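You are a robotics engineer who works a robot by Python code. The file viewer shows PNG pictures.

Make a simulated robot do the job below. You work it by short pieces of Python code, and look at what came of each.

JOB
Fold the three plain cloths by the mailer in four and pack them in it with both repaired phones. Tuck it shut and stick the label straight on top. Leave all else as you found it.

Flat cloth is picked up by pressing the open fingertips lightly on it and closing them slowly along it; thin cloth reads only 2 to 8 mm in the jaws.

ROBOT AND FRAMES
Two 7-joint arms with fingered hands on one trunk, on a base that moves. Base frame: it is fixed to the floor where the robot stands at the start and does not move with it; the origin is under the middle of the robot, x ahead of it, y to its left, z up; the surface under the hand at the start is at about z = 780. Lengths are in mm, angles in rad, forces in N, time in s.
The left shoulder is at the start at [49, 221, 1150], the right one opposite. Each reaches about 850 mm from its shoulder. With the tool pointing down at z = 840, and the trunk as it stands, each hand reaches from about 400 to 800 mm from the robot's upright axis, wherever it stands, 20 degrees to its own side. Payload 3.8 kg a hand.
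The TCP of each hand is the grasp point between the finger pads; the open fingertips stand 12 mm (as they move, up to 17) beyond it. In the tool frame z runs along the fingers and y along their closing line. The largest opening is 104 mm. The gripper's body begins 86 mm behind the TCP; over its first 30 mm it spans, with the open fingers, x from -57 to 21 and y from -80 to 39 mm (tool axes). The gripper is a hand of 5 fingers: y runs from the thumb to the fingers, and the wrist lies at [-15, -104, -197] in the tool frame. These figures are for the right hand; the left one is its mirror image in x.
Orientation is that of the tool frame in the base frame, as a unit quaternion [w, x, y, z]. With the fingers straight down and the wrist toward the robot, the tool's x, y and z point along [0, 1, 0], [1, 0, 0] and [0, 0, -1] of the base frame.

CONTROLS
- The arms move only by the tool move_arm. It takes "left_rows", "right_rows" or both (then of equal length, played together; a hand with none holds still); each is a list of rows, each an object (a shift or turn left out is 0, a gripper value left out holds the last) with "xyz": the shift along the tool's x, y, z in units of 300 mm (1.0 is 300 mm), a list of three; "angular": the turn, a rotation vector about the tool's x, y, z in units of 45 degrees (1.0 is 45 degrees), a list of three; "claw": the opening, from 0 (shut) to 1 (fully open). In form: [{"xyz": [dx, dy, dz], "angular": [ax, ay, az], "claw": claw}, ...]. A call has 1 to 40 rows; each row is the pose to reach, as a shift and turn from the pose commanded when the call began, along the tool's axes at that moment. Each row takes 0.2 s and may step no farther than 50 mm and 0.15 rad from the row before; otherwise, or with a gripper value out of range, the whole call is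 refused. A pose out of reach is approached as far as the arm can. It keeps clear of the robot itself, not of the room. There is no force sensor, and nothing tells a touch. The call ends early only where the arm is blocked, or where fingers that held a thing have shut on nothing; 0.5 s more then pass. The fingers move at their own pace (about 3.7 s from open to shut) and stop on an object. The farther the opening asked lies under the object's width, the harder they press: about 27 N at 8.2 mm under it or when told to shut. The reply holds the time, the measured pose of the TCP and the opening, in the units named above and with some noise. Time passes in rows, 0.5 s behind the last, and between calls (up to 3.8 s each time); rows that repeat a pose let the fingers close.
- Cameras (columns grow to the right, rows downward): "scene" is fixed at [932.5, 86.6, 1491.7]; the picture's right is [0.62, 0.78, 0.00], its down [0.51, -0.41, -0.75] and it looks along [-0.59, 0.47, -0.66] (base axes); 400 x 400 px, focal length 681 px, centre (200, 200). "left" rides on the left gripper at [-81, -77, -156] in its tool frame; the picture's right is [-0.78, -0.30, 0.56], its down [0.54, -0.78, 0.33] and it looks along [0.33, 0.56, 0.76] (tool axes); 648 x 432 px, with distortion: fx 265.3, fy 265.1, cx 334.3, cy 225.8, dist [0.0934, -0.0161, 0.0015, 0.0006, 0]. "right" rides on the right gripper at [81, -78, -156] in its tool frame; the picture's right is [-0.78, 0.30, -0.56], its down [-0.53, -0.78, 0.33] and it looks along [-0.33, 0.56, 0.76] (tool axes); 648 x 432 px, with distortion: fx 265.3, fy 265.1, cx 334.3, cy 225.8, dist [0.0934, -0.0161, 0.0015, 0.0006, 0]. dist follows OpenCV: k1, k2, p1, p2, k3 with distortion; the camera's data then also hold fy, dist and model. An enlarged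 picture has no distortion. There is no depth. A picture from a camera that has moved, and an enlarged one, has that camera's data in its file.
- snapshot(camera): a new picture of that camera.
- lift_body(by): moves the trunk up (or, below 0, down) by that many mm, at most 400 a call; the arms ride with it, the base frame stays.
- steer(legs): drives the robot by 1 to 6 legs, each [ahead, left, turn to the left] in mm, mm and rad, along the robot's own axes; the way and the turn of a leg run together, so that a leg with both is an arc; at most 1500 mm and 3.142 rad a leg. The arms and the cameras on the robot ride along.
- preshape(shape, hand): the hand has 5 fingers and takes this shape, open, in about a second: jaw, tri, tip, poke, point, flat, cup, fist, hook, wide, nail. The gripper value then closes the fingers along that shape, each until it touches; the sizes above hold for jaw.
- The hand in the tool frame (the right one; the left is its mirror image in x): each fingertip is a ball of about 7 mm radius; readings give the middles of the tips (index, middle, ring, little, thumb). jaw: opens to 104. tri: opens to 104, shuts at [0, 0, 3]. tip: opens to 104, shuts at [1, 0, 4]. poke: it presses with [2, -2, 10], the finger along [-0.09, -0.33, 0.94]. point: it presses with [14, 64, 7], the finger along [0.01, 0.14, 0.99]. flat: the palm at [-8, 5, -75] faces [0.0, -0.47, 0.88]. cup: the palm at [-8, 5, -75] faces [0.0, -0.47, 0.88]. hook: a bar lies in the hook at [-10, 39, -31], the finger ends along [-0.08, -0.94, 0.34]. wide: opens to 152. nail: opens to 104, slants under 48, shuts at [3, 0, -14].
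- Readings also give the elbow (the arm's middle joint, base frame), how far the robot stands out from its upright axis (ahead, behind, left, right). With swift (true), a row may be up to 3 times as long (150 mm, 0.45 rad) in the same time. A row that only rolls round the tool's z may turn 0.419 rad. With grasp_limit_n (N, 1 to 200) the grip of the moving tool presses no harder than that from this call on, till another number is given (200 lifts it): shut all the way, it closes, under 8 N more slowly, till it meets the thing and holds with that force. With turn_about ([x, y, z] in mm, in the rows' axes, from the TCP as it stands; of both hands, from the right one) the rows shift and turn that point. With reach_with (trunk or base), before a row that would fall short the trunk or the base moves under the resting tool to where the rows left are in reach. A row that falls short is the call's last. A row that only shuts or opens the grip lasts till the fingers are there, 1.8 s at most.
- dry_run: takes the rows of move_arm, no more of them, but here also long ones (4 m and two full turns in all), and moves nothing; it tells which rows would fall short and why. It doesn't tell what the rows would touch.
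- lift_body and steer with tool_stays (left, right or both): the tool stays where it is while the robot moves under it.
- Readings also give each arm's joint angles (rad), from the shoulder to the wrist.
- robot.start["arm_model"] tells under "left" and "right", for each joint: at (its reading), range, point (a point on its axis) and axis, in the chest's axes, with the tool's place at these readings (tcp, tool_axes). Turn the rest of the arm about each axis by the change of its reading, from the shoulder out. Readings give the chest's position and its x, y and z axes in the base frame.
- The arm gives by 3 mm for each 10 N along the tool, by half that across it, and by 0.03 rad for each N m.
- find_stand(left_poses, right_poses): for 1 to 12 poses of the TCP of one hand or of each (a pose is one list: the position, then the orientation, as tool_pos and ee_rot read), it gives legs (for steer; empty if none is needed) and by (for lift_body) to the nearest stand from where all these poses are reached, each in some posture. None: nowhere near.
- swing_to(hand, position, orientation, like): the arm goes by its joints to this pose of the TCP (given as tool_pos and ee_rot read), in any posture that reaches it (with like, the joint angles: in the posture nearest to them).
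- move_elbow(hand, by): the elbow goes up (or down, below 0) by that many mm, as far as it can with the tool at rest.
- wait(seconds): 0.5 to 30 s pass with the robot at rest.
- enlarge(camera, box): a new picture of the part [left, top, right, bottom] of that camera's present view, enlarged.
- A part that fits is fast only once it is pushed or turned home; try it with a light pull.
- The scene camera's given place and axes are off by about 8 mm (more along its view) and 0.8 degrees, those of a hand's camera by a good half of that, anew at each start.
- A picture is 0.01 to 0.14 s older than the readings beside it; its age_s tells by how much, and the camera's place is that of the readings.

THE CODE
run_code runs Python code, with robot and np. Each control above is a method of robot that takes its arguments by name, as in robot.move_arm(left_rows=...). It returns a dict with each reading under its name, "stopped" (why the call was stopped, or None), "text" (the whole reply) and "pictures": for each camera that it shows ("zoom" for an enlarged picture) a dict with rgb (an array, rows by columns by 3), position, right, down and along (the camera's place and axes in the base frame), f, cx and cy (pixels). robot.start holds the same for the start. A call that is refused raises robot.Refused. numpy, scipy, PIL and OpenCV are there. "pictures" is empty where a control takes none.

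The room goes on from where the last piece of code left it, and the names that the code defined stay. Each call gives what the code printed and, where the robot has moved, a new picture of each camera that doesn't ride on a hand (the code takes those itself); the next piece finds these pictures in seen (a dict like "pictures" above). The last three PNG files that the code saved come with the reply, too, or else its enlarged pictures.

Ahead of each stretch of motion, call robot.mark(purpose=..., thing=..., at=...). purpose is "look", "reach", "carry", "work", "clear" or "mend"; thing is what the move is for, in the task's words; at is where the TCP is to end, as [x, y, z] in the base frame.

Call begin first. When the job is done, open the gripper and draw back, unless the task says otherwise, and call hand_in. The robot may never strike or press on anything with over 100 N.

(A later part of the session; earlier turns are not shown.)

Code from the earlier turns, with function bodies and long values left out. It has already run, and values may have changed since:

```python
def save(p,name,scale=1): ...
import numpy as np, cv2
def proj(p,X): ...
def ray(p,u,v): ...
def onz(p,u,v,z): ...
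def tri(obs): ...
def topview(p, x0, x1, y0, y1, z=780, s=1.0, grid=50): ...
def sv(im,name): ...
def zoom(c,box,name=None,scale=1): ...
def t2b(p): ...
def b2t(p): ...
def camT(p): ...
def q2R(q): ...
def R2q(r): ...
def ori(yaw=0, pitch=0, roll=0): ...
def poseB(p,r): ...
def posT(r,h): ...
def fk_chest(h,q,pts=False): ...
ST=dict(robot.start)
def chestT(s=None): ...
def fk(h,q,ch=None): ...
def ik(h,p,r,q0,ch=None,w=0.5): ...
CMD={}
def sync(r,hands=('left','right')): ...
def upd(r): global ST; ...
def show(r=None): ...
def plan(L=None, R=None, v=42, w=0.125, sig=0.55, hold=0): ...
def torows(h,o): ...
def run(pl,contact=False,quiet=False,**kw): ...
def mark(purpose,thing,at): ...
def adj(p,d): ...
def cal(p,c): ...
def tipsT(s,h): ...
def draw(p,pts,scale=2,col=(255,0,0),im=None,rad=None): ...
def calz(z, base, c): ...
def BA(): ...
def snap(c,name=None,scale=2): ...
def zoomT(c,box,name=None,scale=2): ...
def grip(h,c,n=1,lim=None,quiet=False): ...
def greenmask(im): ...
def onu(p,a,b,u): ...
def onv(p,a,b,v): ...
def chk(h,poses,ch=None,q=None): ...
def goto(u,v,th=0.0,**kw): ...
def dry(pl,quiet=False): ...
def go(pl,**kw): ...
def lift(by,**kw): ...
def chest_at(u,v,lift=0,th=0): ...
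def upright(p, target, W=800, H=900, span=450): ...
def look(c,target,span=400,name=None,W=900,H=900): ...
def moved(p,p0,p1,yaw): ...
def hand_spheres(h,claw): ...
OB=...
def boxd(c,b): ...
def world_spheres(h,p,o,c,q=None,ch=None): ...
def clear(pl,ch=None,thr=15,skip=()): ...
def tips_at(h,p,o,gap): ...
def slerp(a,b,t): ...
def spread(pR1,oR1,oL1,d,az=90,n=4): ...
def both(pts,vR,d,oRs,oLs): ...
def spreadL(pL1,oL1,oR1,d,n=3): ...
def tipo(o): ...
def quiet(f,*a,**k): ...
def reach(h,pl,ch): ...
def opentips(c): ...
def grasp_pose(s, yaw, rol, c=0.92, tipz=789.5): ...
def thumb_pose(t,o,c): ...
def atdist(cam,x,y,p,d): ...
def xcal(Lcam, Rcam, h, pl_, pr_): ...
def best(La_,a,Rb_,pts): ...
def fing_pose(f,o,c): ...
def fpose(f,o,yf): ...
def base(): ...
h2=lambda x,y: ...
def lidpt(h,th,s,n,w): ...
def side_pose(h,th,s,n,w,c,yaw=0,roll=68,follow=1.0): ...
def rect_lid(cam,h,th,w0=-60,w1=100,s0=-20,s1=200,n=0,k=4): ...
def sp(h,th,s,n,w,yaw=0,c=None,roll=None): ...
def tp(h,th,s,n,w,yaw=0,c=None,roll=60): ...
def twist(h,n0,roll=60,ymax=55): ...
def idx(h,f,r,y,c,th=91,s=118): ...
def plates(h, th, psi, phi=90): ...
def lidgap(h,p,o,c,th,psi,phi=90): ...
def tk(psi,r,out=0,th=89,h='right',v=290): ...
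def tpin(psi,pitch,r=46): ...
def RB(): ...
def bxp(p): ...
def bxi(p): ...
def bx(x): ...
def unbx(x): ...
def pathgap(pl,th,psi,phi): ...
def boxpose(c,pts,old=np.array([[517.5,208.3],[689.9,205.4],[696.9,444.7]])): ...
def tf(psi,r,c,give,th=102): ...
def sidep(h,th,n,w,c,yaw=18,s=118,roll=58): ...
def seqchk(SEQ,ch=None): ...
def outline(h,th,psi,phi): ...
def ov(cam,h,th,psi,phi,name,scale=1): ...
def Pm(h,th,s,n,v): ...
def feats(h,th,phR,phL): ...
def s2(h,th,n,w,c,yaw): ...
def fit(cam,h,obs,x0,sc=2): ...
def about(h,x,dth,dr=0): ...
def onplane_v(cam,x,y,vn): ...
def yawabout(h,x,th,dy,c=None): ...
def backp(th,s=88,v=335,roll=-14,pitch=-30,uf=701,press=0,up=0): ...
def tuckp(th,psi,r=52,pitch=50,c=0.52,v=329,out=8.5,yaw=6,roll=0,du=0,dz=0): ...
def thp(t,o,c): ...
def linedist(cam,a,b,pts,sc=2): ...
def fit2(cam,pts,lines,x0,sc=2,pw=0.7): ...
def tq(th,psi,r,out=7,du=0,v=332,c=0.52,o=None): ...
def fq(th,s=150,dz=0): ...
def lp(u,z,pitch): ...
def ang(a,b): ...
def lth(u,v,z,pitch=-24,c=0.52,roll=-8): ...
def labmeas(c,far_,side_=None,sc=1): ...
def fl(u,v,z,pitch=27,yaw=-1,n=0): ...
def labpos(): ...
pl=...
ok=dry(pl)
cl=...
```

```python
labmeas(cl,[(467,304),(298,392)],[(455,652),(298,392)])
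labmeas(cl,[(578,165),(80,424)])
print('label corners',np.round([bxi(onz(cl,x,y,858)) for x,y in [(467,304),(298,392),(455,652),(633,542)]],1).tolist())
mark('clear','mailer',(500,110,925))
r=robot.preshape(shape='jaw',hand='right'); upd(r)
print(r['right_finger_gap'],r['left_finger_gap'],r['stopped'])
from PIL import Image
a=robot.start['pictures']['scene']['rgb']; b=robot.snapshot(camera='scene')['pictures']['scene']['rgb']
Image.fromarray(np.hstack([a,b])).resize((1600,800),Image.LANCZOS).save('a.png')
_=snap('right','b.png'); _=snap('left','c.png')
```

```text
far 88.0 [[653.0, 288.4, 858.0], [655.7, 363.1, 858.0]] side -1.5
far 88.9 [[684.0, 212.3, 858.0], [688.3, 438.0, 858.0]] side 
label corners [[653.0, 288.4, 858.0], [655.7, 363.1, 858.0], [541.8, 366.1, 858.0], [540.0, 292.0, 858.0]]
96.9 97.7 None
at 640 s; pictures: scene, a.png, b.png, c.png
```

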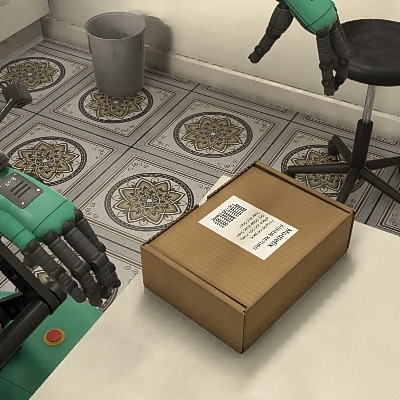

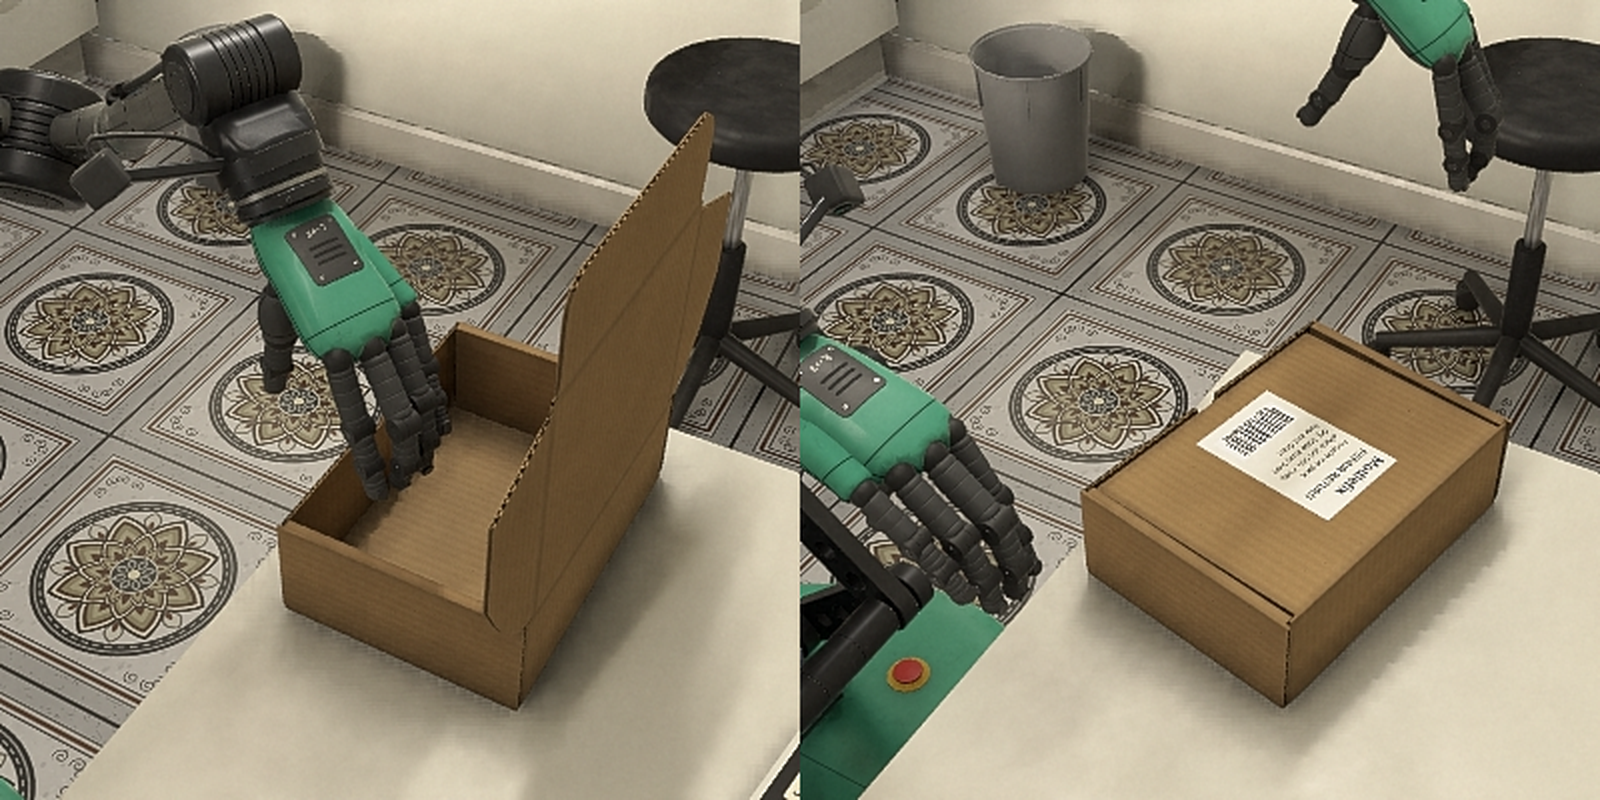

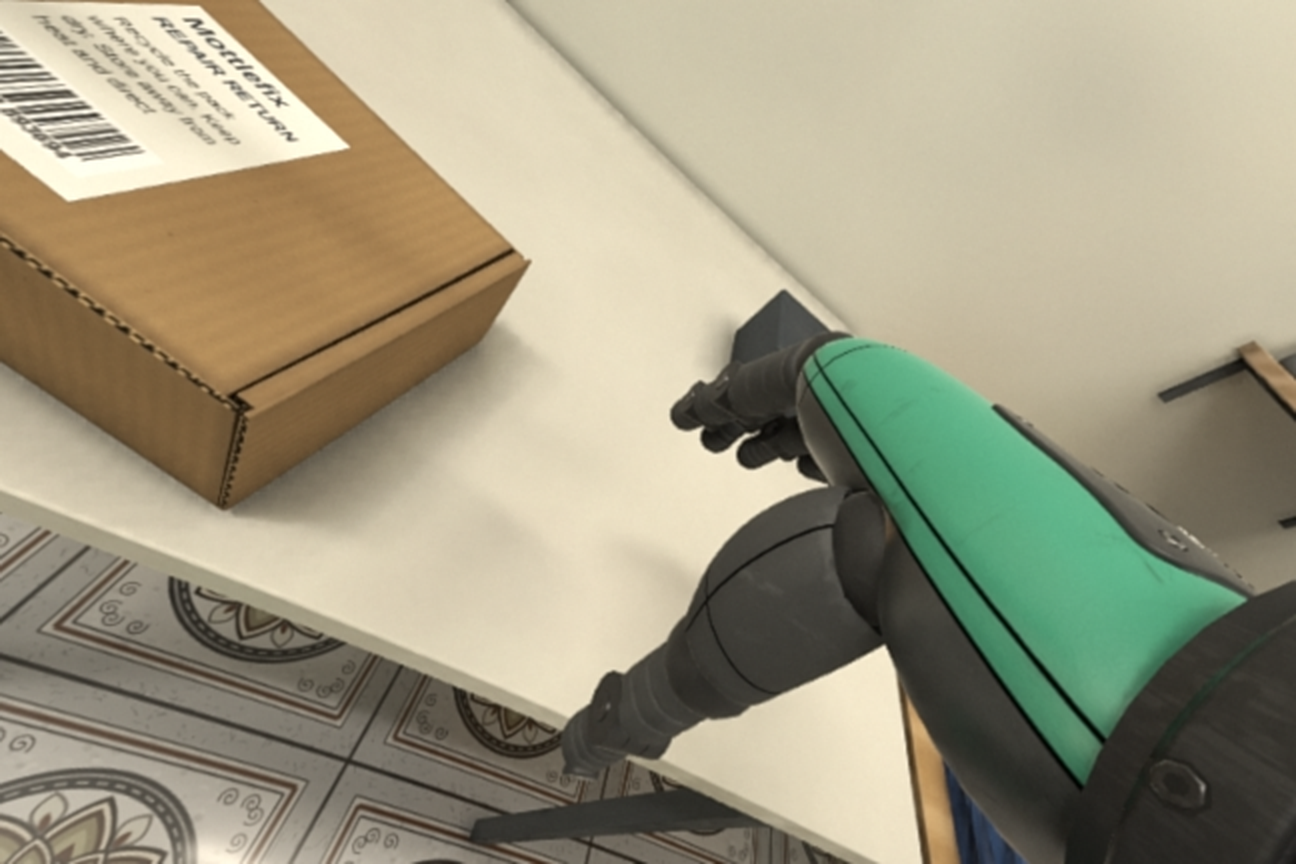

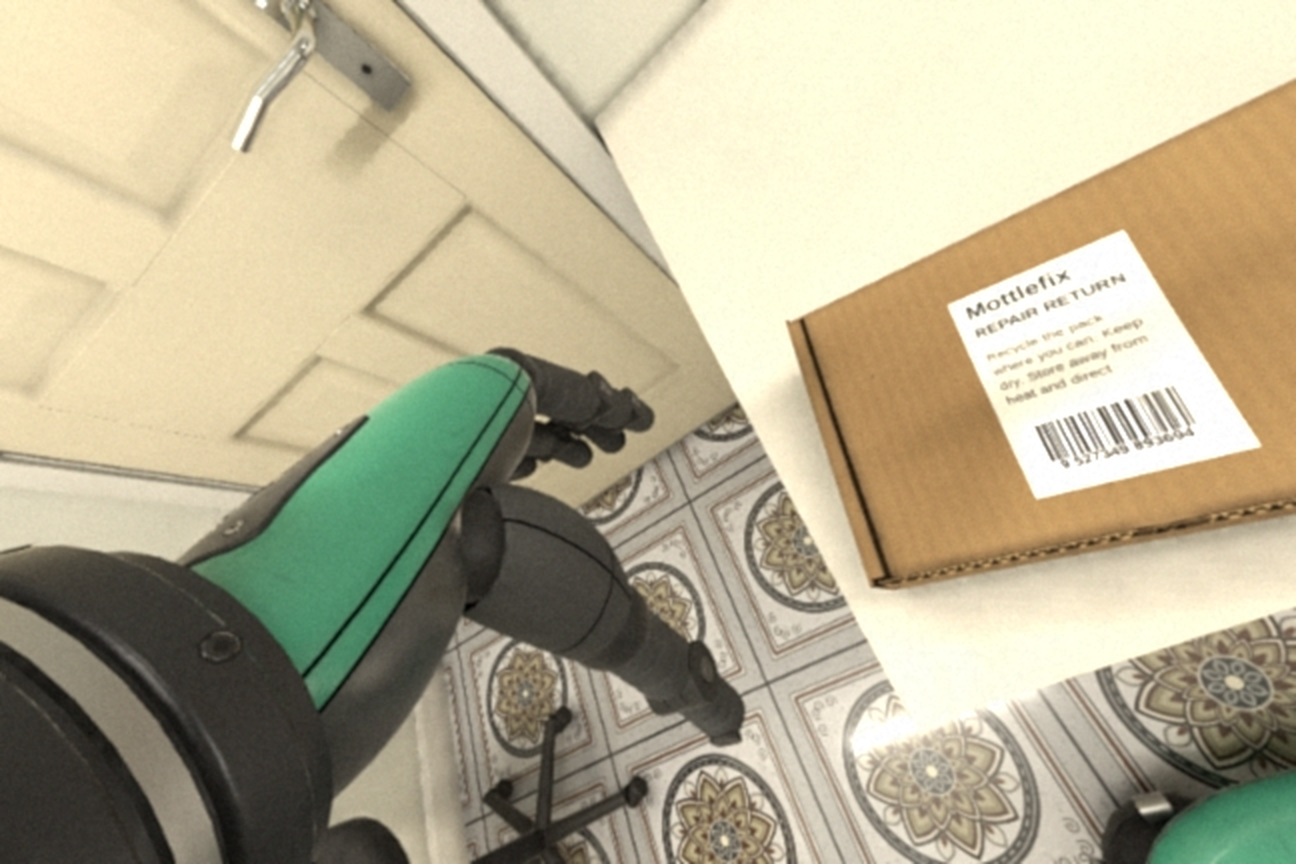

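Request:
hand_in()

```text
Handed in.
```

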